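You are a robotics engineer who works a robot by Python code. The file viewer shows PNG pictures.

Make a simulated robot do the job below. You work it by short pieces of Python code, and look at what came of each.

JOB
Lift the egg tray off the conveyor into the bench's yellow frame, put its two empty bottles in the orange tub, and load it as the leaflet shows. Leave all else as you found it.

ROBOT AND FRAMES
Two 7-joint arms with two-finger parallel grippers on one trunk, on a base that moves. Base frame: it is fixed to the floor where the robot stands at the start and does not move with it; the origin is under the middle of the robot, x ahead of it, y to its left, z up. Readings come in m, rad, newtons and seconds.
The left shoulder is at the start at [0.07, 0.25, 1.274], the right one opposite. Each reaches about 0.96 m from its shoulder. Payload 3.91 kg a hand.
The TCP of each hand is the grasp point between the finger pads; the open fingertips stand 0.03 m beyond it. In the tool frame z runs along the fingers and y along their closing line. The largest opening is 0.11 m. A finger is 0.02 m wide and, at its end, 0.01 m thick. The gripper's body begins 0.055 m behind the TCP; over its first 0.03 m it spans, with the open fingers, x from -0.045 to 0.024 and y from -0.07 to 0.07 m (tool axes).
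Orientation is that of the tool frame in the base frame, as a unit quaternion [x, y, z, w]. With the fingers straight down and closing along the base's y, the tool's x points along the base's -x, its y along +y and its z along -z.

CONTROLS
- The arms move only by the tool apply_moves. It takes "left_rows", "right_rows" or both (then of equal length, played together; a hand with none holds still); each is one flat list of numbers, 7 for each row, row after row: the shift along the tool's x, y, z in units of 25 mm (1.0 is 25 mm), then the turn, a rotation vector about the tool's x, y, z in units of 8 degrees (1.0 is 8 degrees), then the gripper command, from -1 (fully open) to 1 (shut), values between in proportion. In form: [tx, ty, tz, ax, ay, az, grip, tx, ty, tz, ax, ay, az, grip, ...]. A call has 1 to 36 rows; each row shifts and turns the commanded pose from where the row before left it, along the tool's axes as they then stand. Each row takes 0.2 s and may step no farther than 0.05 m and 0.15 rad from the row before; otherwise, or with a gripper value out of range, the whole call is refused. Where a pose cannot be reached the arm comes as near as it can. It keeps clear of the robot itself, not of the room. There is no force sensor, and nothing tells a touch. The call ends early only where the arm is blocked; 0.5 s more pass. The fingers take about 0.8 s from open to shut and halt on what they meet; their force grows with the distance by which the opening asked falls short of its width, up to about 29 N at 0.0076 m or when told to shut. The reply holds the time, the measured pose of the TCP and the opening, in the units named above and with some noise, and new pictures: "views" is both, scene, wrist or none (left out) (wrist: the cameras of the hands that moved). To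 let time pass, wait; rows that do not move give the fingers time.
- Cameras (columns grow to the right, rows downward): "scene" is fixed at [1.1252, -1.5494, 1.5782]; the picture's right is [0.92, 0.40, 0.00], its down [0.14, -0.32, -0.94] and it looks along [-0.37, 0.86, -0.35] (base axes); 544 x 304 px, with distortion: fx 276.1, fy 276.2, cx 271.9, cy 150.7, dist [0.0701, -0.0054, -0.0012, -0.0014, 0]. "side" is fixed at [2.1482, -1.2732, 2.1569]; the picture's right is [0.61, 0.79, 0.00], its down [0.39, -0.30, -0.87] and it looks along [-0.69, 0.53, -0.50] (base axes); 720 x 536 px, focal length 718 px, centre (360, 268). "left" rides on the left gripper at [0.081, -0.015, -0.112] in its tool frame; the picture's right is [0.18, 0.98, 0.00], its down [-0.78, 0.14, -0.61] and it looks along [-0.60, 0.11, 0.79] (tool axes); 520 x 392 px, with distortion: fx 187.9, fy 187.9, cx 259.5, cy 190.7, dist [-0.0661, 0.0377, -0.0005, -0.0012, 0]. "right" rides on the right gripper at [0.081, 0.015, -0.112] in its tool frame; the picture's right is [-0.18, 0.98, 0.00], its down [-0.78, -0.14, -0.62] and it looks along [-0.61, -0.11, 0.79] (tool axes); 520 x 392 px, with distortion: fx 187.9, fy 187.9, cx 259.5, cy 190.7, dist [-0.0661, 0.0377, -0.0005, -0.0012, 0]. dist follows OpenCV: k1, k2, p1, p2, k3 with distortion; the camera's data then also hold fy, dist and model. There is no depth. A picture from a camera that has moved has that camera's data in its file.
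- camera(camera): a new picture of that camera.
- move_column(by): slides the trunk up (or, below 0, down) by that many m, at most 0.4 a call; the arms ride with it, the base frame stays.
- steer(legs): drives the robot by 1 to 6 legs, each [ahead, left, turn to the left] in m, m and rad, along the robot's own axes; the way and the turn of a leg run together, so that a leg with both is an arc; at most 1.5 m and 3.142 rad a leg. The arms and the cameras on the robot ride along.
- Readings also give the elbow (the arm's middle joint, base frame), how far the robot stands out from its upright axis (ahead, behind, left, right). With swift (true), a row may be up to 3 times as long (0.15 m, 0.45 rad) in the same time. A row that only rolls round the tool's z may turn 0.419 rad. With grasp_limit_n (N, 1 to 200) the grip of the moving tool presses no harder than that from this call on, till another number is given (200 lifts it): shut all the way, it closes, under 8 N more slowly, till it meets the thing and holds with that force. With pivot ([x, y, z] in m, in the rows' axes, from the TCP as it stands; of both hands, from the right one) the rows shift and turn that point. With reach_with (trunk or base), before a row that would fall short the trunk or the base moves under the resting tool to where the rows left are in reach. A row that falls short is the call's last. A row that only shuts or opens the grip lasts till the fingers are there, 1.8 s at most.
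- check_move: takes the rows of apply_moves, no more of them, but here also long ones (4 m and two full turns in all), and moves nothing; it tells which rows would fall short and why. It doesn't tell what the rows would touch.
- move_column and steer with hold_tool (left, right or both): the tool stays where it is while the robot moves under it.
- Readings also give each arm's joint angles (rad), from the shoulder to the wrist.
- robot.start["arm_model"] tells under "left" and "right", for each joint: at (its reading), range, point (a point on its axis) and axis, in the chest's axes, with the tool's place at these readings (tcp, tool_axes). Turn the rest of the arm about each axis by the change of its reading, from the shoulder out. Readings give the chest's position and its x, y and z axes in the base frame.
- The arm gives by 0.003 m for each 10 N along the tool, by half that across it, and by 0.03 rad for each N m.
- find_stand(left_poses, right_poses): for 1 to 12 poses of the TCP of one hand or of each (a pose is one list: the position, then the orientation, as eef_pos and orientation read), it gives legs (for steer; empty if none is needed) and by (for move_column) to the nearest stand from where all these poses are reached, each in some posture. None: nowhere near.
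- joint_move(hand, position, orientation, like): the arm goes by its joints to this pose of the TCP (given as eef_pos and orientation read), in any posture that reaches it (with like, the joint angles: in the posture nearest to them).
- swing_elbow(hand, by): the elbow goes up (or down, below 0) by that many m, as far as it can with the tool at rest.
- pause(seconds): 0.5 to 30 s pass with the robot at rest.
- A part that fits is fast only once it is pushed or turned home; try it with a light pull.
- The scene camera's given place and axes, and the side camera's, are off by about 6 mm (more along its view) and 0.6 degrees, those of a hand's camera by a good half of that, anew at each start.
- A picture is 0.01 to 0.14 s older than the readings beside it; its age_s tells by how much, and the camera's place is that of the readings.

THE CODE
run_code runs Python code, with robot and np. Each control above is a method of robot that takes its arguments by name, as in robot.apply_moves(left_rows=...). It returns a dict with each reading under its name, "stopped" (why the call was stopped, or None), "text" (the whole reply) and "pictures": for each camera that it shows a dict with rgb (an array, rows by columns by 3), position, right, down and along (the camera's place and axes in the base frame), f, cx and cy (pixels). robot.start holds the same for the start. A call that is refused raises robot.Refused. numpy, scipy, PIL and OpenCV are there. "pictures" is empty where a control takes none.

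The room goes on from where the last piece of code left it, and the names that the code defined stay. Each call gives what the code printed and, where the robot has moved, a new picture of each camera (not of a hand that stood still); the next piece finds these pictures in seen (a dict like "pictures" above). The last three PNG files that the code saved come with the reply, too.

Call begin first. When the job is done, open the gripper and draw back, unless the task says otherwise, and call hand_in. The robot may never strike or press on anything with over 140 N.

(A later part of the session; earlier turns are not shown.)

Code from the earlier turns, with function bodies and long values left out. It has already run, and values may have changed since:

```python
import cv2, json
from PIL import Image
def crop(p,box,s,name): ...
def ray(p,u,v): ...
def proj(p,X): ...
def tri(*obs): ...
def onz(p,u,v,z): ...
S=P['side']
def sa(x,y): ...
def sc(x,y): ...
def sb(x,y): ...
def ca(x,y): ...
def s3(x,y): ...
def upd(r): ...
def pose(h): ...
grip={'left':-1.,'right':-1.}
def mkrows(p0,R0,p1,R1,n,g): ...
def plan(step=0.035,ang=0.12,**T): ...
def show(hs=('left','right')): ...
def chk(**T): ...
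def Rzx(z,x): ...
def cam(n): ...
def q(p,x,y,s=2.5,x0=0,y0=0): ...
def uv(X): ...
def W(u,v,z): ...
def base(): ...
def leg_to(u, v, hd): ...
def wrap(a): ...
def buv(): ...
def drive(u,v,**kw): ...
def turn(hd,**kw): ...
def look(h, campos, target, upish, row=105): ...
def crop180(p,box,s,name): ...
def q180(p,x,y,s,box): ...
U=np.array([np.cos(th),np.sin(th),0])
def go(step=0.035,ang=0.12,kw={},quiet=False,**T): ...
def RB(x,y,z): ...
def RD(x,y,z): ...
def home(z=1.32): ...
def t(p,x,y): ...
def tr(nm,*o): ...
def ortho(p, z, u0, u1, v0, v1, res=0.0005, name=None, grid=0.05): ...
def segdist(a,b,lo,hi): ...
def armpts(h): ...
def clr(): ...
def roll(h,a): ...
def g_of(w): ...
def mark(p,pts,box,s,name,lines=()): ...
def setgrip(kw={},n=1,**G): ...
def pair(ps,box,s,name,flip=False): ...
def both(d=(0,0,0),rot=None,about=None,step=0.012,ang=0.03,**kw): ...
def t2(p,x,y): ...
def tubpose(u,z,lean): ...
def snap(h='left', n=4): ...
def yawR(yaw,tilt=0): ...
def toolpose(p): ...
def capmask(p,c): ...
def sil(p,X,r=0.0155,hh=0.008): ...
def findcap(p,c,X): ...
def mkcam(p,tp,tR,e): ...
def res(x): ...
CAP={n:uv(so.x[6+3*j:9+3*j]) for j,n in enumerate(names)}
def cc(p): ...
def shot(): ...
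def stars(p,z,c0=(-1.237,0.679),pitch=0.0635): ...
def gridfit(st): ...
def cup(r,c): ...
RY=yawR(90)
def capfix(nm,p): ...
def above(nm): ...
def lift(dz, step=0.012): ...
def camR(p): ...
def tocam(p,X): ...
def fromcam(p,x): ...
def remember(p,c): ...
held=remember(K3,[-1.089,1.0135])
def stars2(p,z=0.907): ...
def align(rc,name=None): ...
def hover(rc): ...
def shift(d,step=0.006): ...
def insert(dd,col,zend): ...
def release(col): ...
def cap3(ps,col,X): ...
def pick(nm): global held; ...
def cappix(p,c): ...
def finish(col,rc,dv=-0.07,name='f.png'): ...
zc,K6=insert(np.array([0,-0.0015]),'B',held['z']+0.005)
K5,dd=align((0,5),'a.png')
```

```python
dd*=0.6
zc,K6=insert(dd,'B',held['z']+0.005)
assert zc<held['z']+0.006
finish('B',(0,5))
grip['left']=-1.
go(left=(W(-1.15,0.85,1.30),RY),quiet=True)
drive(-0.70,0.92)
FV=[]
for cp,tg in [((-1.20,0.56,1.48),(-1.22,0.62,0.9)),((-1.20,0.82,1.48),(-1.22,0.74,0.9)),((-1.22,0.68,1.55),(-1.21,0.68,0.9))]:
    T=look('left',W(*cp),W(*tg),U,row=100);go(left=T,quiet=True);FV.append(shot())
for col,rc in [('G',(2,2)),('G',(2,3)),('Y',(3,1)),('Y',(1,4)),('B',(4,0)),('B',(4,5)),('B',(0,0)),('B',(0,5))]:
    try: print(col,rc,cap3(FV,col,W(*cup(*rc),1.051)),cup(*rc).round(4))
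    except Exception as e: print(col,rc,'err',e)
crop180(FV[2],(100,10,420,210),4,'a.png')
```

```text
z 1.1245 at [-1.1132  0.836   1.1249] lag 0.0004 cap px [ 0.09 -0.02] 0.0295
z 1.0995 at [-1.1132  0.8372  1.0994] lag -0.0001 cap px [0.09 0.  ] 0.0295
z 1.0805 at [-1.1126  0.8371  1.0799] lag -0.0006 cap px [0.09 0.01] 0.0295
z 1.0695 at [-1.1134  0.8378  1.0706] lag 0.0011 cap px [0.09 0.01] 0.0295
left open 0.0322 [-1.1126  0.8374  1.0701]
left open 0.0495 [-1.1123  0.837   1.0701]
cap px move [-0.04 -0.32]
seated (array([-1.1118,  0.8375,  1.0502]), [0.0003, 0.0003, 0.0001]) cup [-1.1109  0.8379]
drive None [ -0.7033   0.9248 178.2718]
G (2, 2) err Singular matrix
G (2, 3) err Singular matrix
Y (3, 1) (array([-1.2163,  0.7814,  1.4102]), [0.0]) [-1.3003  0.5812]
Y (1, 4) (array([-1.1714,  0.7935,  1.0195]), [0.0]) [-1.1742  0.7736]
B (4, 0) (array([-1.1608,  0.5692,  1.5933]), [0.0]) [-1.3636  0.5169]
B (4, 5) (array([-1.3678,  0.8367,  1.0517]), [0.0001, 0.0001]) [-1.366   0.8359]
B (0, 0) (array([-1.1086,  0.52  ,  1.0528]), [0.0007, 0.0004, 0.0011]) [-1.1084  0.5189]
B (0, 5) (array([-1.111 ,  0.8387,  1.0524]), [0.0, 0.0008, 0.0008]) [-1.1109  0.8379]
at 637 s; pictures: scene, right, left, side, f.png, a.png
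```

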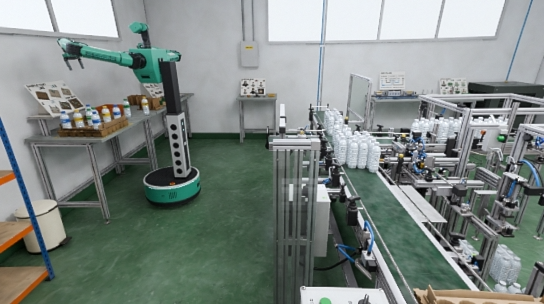

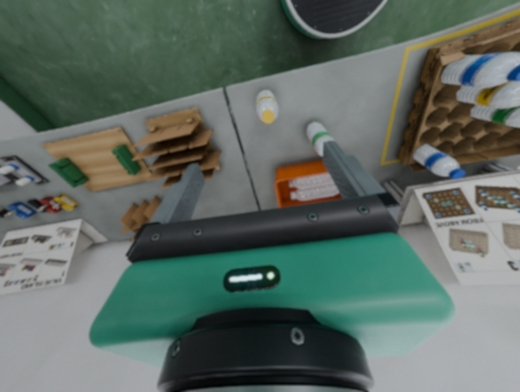

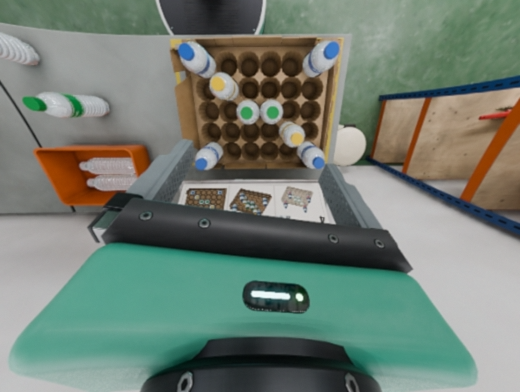

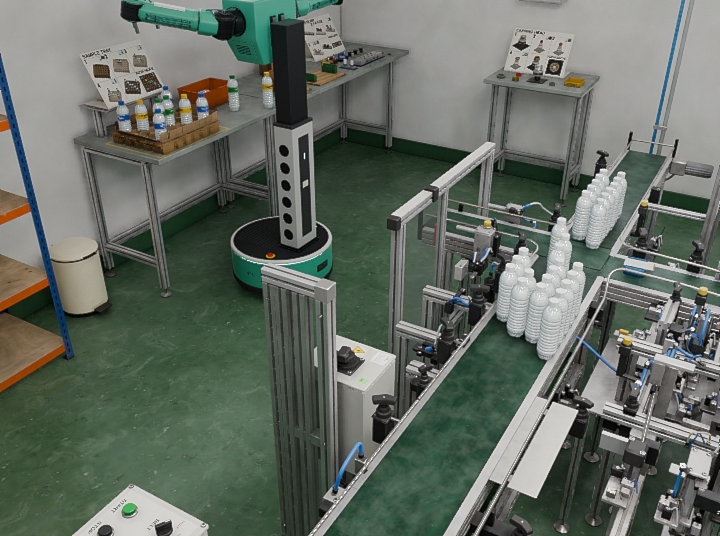

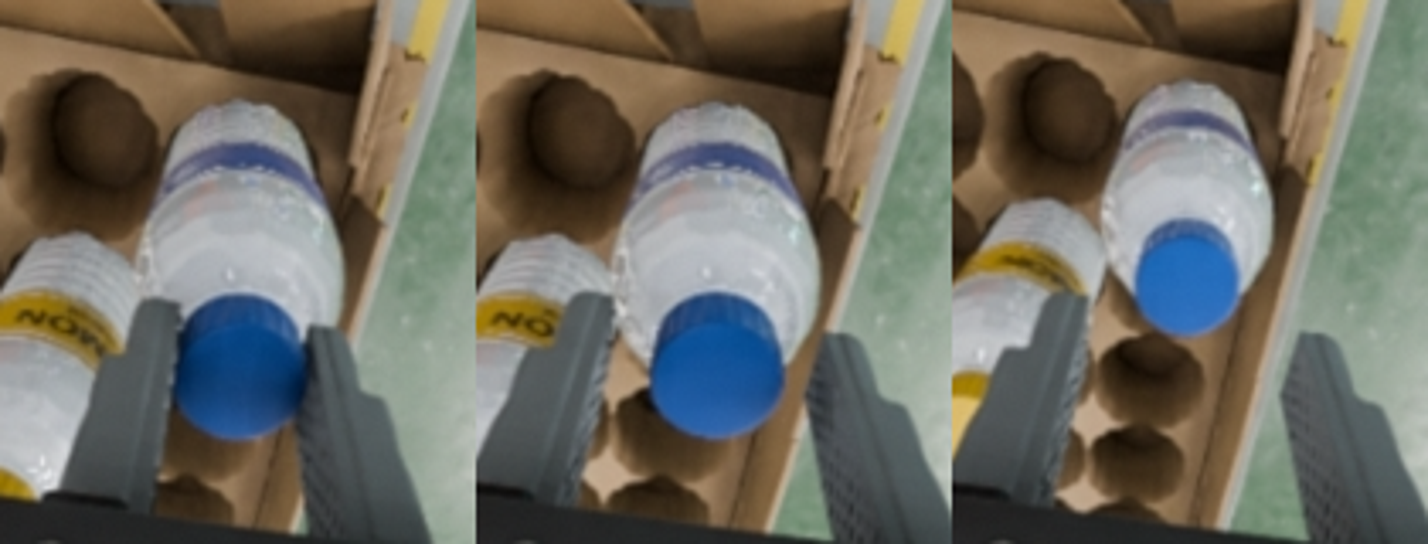

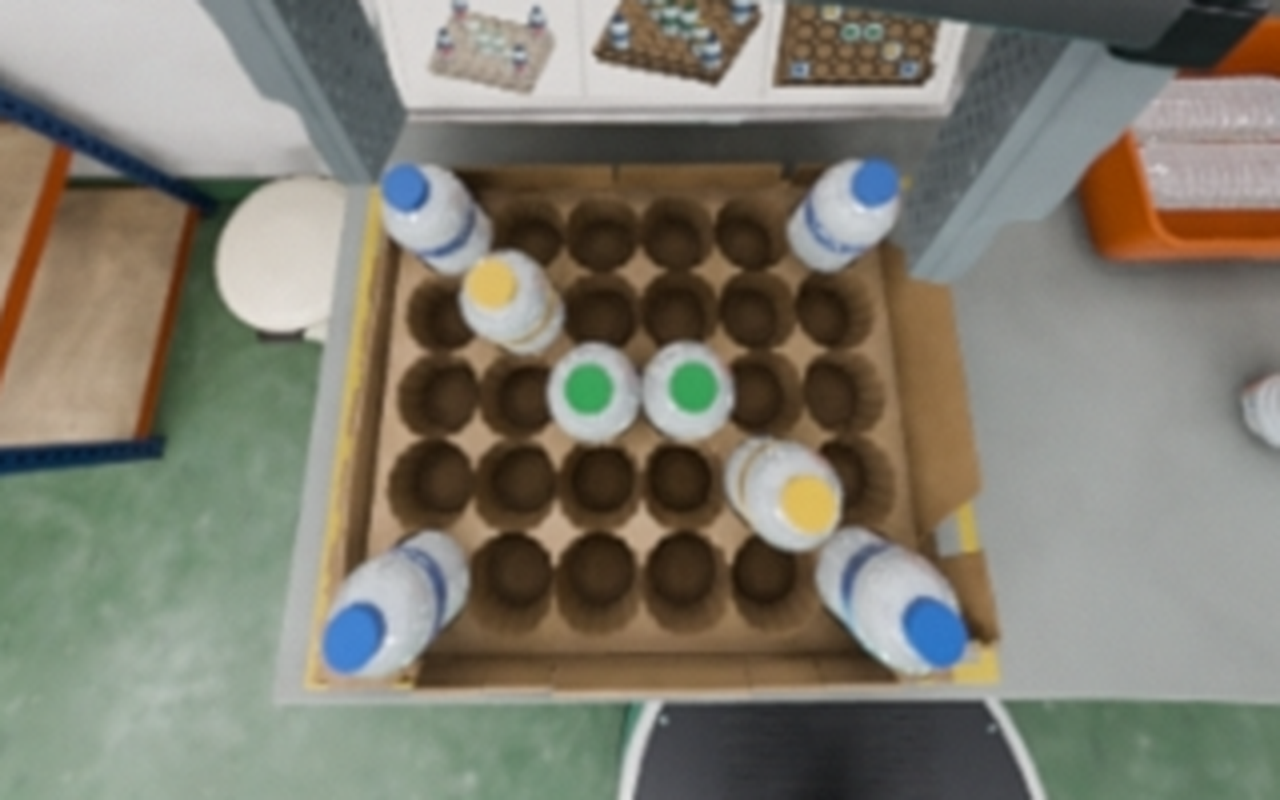

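```python
def findcap(p,c,X):
    cen,ar,hull=sil(p,X)
    n,lab,st,ce=cv2.connectedComponentsWithStats(capmask(p,c).astype(np.uint8));best=None
    for i in range(1,n):
        d=np.linalg.norm(ce[i]-cen);a=st[i][4]
        if d<6 and 0.6<a/ar<1.2 and (best is None or d<best[0]): best=(d,ce[i],a/ar)
    return None if best is None else (best[1]-(cen-proj(p,X)[0]),best[2])
for col,rc in [('G',(2,2)),('G',(2,3)),('Y',(3,1)),('Y',(1,4)),('B',(4,0)),('B',(4,5)),('B',(0,0)),('B',(0,5))]:
    try: print(col,rc,cap3(FV,col,W(*cup(*rc),1.051)),cup(*rc).round(4))
    except Exception as e: print(col,rc,'err',e)
print('grid offsets',np.median(stars2(FV[2])[:,2:],0))
print('spare green',capfix('G3',FV[2]),CAP['G3'])
a=ortho(FV[2],0.836,-0.99,-1.48,1.0,0.37,res=0.001);b=ortho(FV[2],0.902,-0.99,-1.48,1.0,0.37,res=0.001)
Image.fromarray(np.hstack([a,b])).save('a.png')
home(1.34);drive(-0.40,0.92);upd(robot.pause(seconds=2));show()
SE=cam('side');crop(SE,(70,50,300,180),5.5,'b.png')
pair([S,SE],(370,130,720,536),2,'c.png')
```

```text
G (2, 2) (array([-1.2362,  0.6464,  1.0544]), [0.0005, 0.0006, 0.0011]) [-1.237   0.6455]
G (2, 3) (array([-1.2376,  0.7094,  1.0547]), [0.0005, 0.0003, 0.0008]) [-1.2375  0.7093]
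Y (3, 1) (array([-1.2986,  0.5828,  1.0536]), [0.0005, 0.001, 0.0013]) [-1.3003  0.5812]
Y (1, 4) (array([-1.1744,  0.7746,  1.0548]), [0.0005, 0.0005, 0.001]) [-1.1742  0.7736]
B (4, 0) (array([-1.3631,  0.518 ,  1.0501]), [0.0006, 0.0013, 0.0012]) [-1.3636  0.5169]
B (4, 5) (array([-1.3678,  0.8367,  1.0517]), [0.0001, 0.0001]) [-1.366   0.8359]
B (0, 0) (array([-1.1086,  0.52  ,  1.0528]), [0.0007, 0.0004, 0.0011]) [-1.1084  0.5189]
B (0, 5) (array([-1.111 ,  0.8387,  1.0524]), [0.0, 0.0008, 0.0008]) [-1.1109  0.8379]
grid offsets [ 0.0001 -0.0003]
spare green [-1.2198  1.2206  1.045 ] [-1.2185  1.2223  1.0452]
left at [-1.1697  0.7389  1.3403] err [-0.0005  0.      0.0003] 0.53 open 0.11
right at [-1.1607  1.1397  1.3394] err [-0.0036  0.001  -0.0006] 0.39 open 0.1094
drive None [ -0.4028   0.9249 178.4437]
left [-1.0784, 0.369, 1.3403] [0.985, 0.172, 0.004, -0.001] open 0.11 elb [-0.8337, 0.0901, 1.538] q [1.82, 0.887, -1.696, 2.169, -1.398, 1.539, -1.876]
right [-1.2154, 0.7447, 1.3395] [0.985, 0.173, 0.001, -0.001] open 0.1094 elb [-1.2182, 1.108, 1.4485] q [1.443, 0.864, -1.257, 2.169, -1.518, 1.796, -1.843]
base [-0.7115, 0.7153, -2.797] chest [-0.7157, 0.7128, 1.4763] out [0.513, 0.29, 0.62, 0.619] t 644.6
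at 645 s; pictures: scene, right, left, side, a.png, b.png, c.png
```

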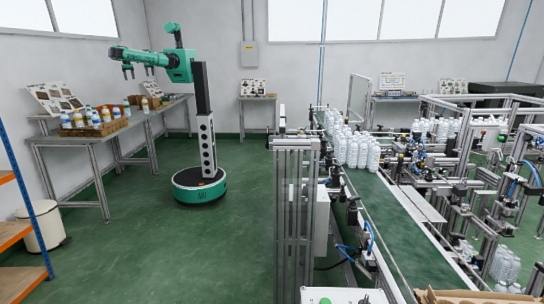

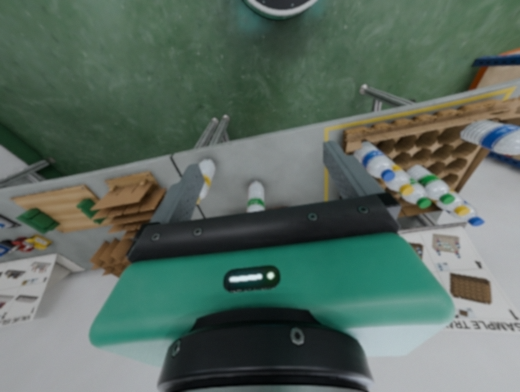

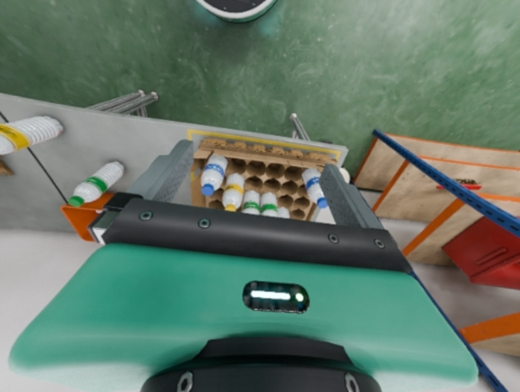

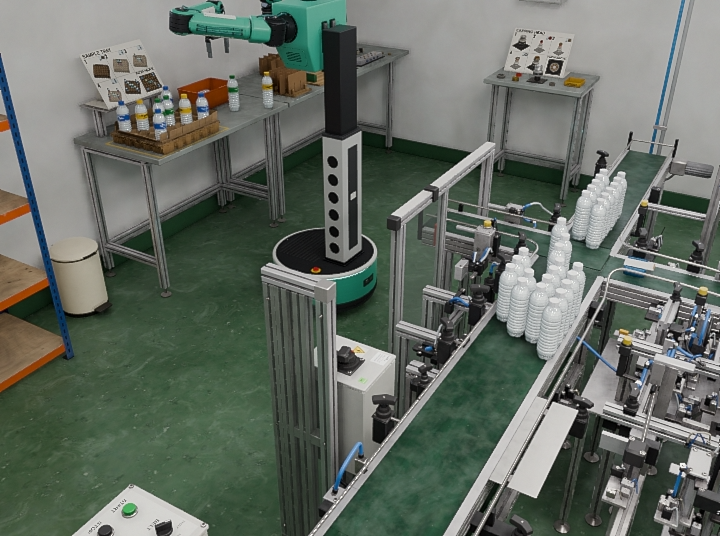

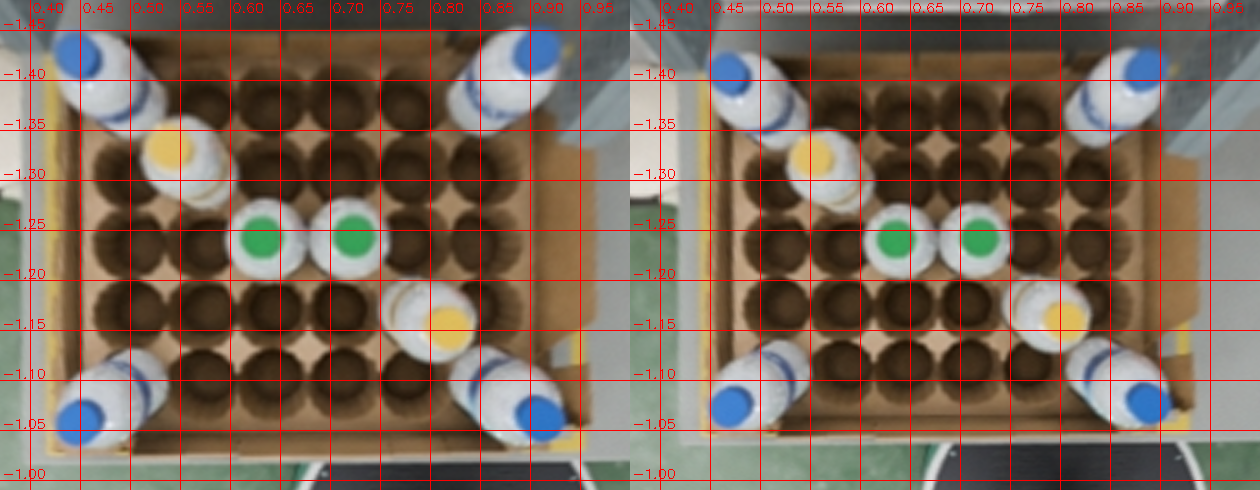

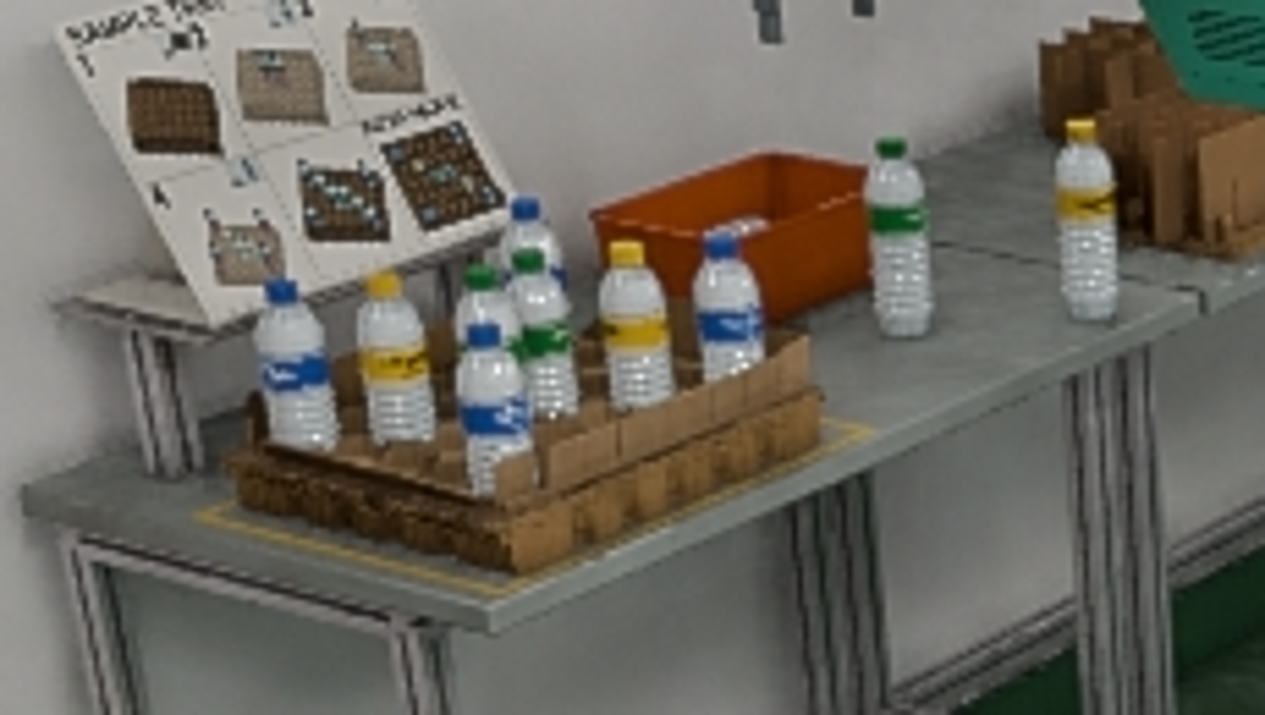

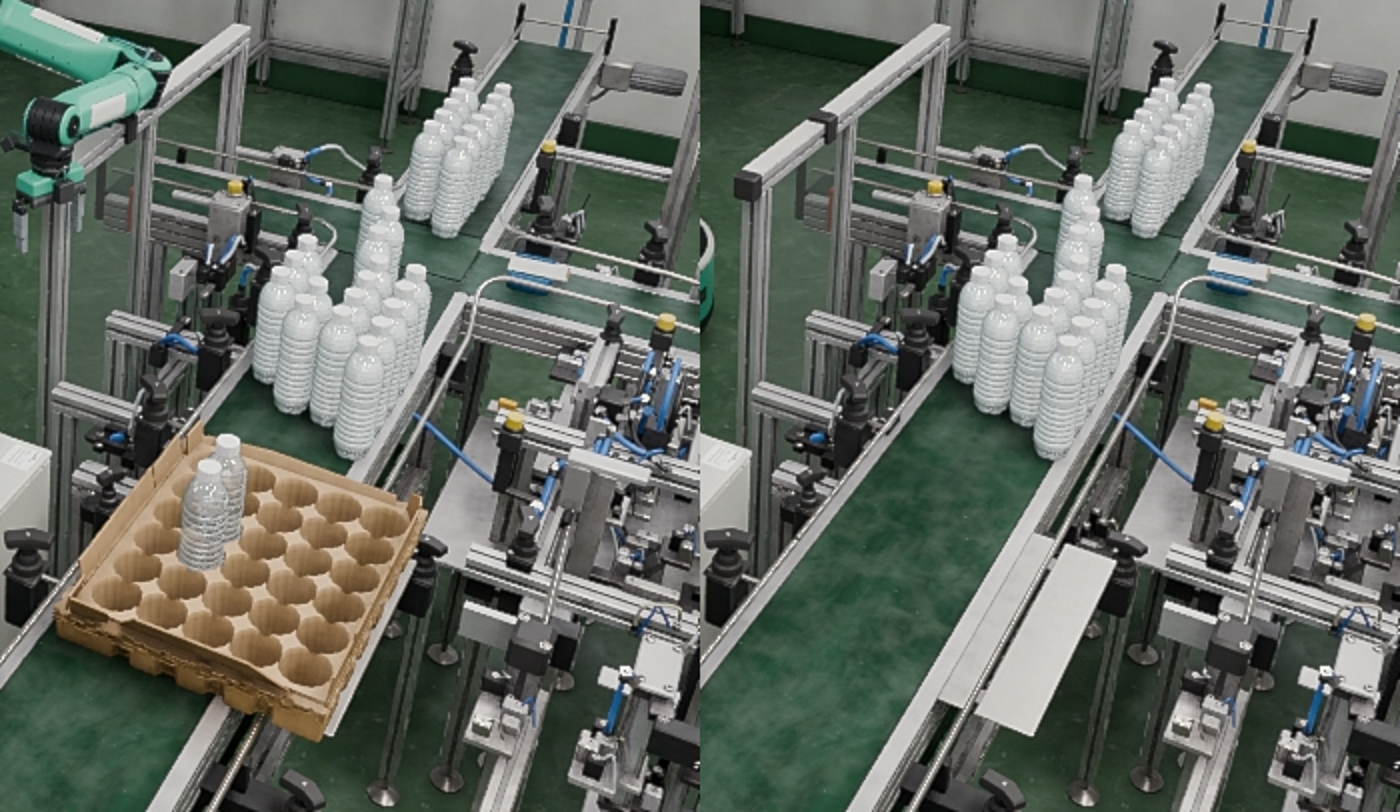

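Request:
hand_in()

```text
Handed in.
```

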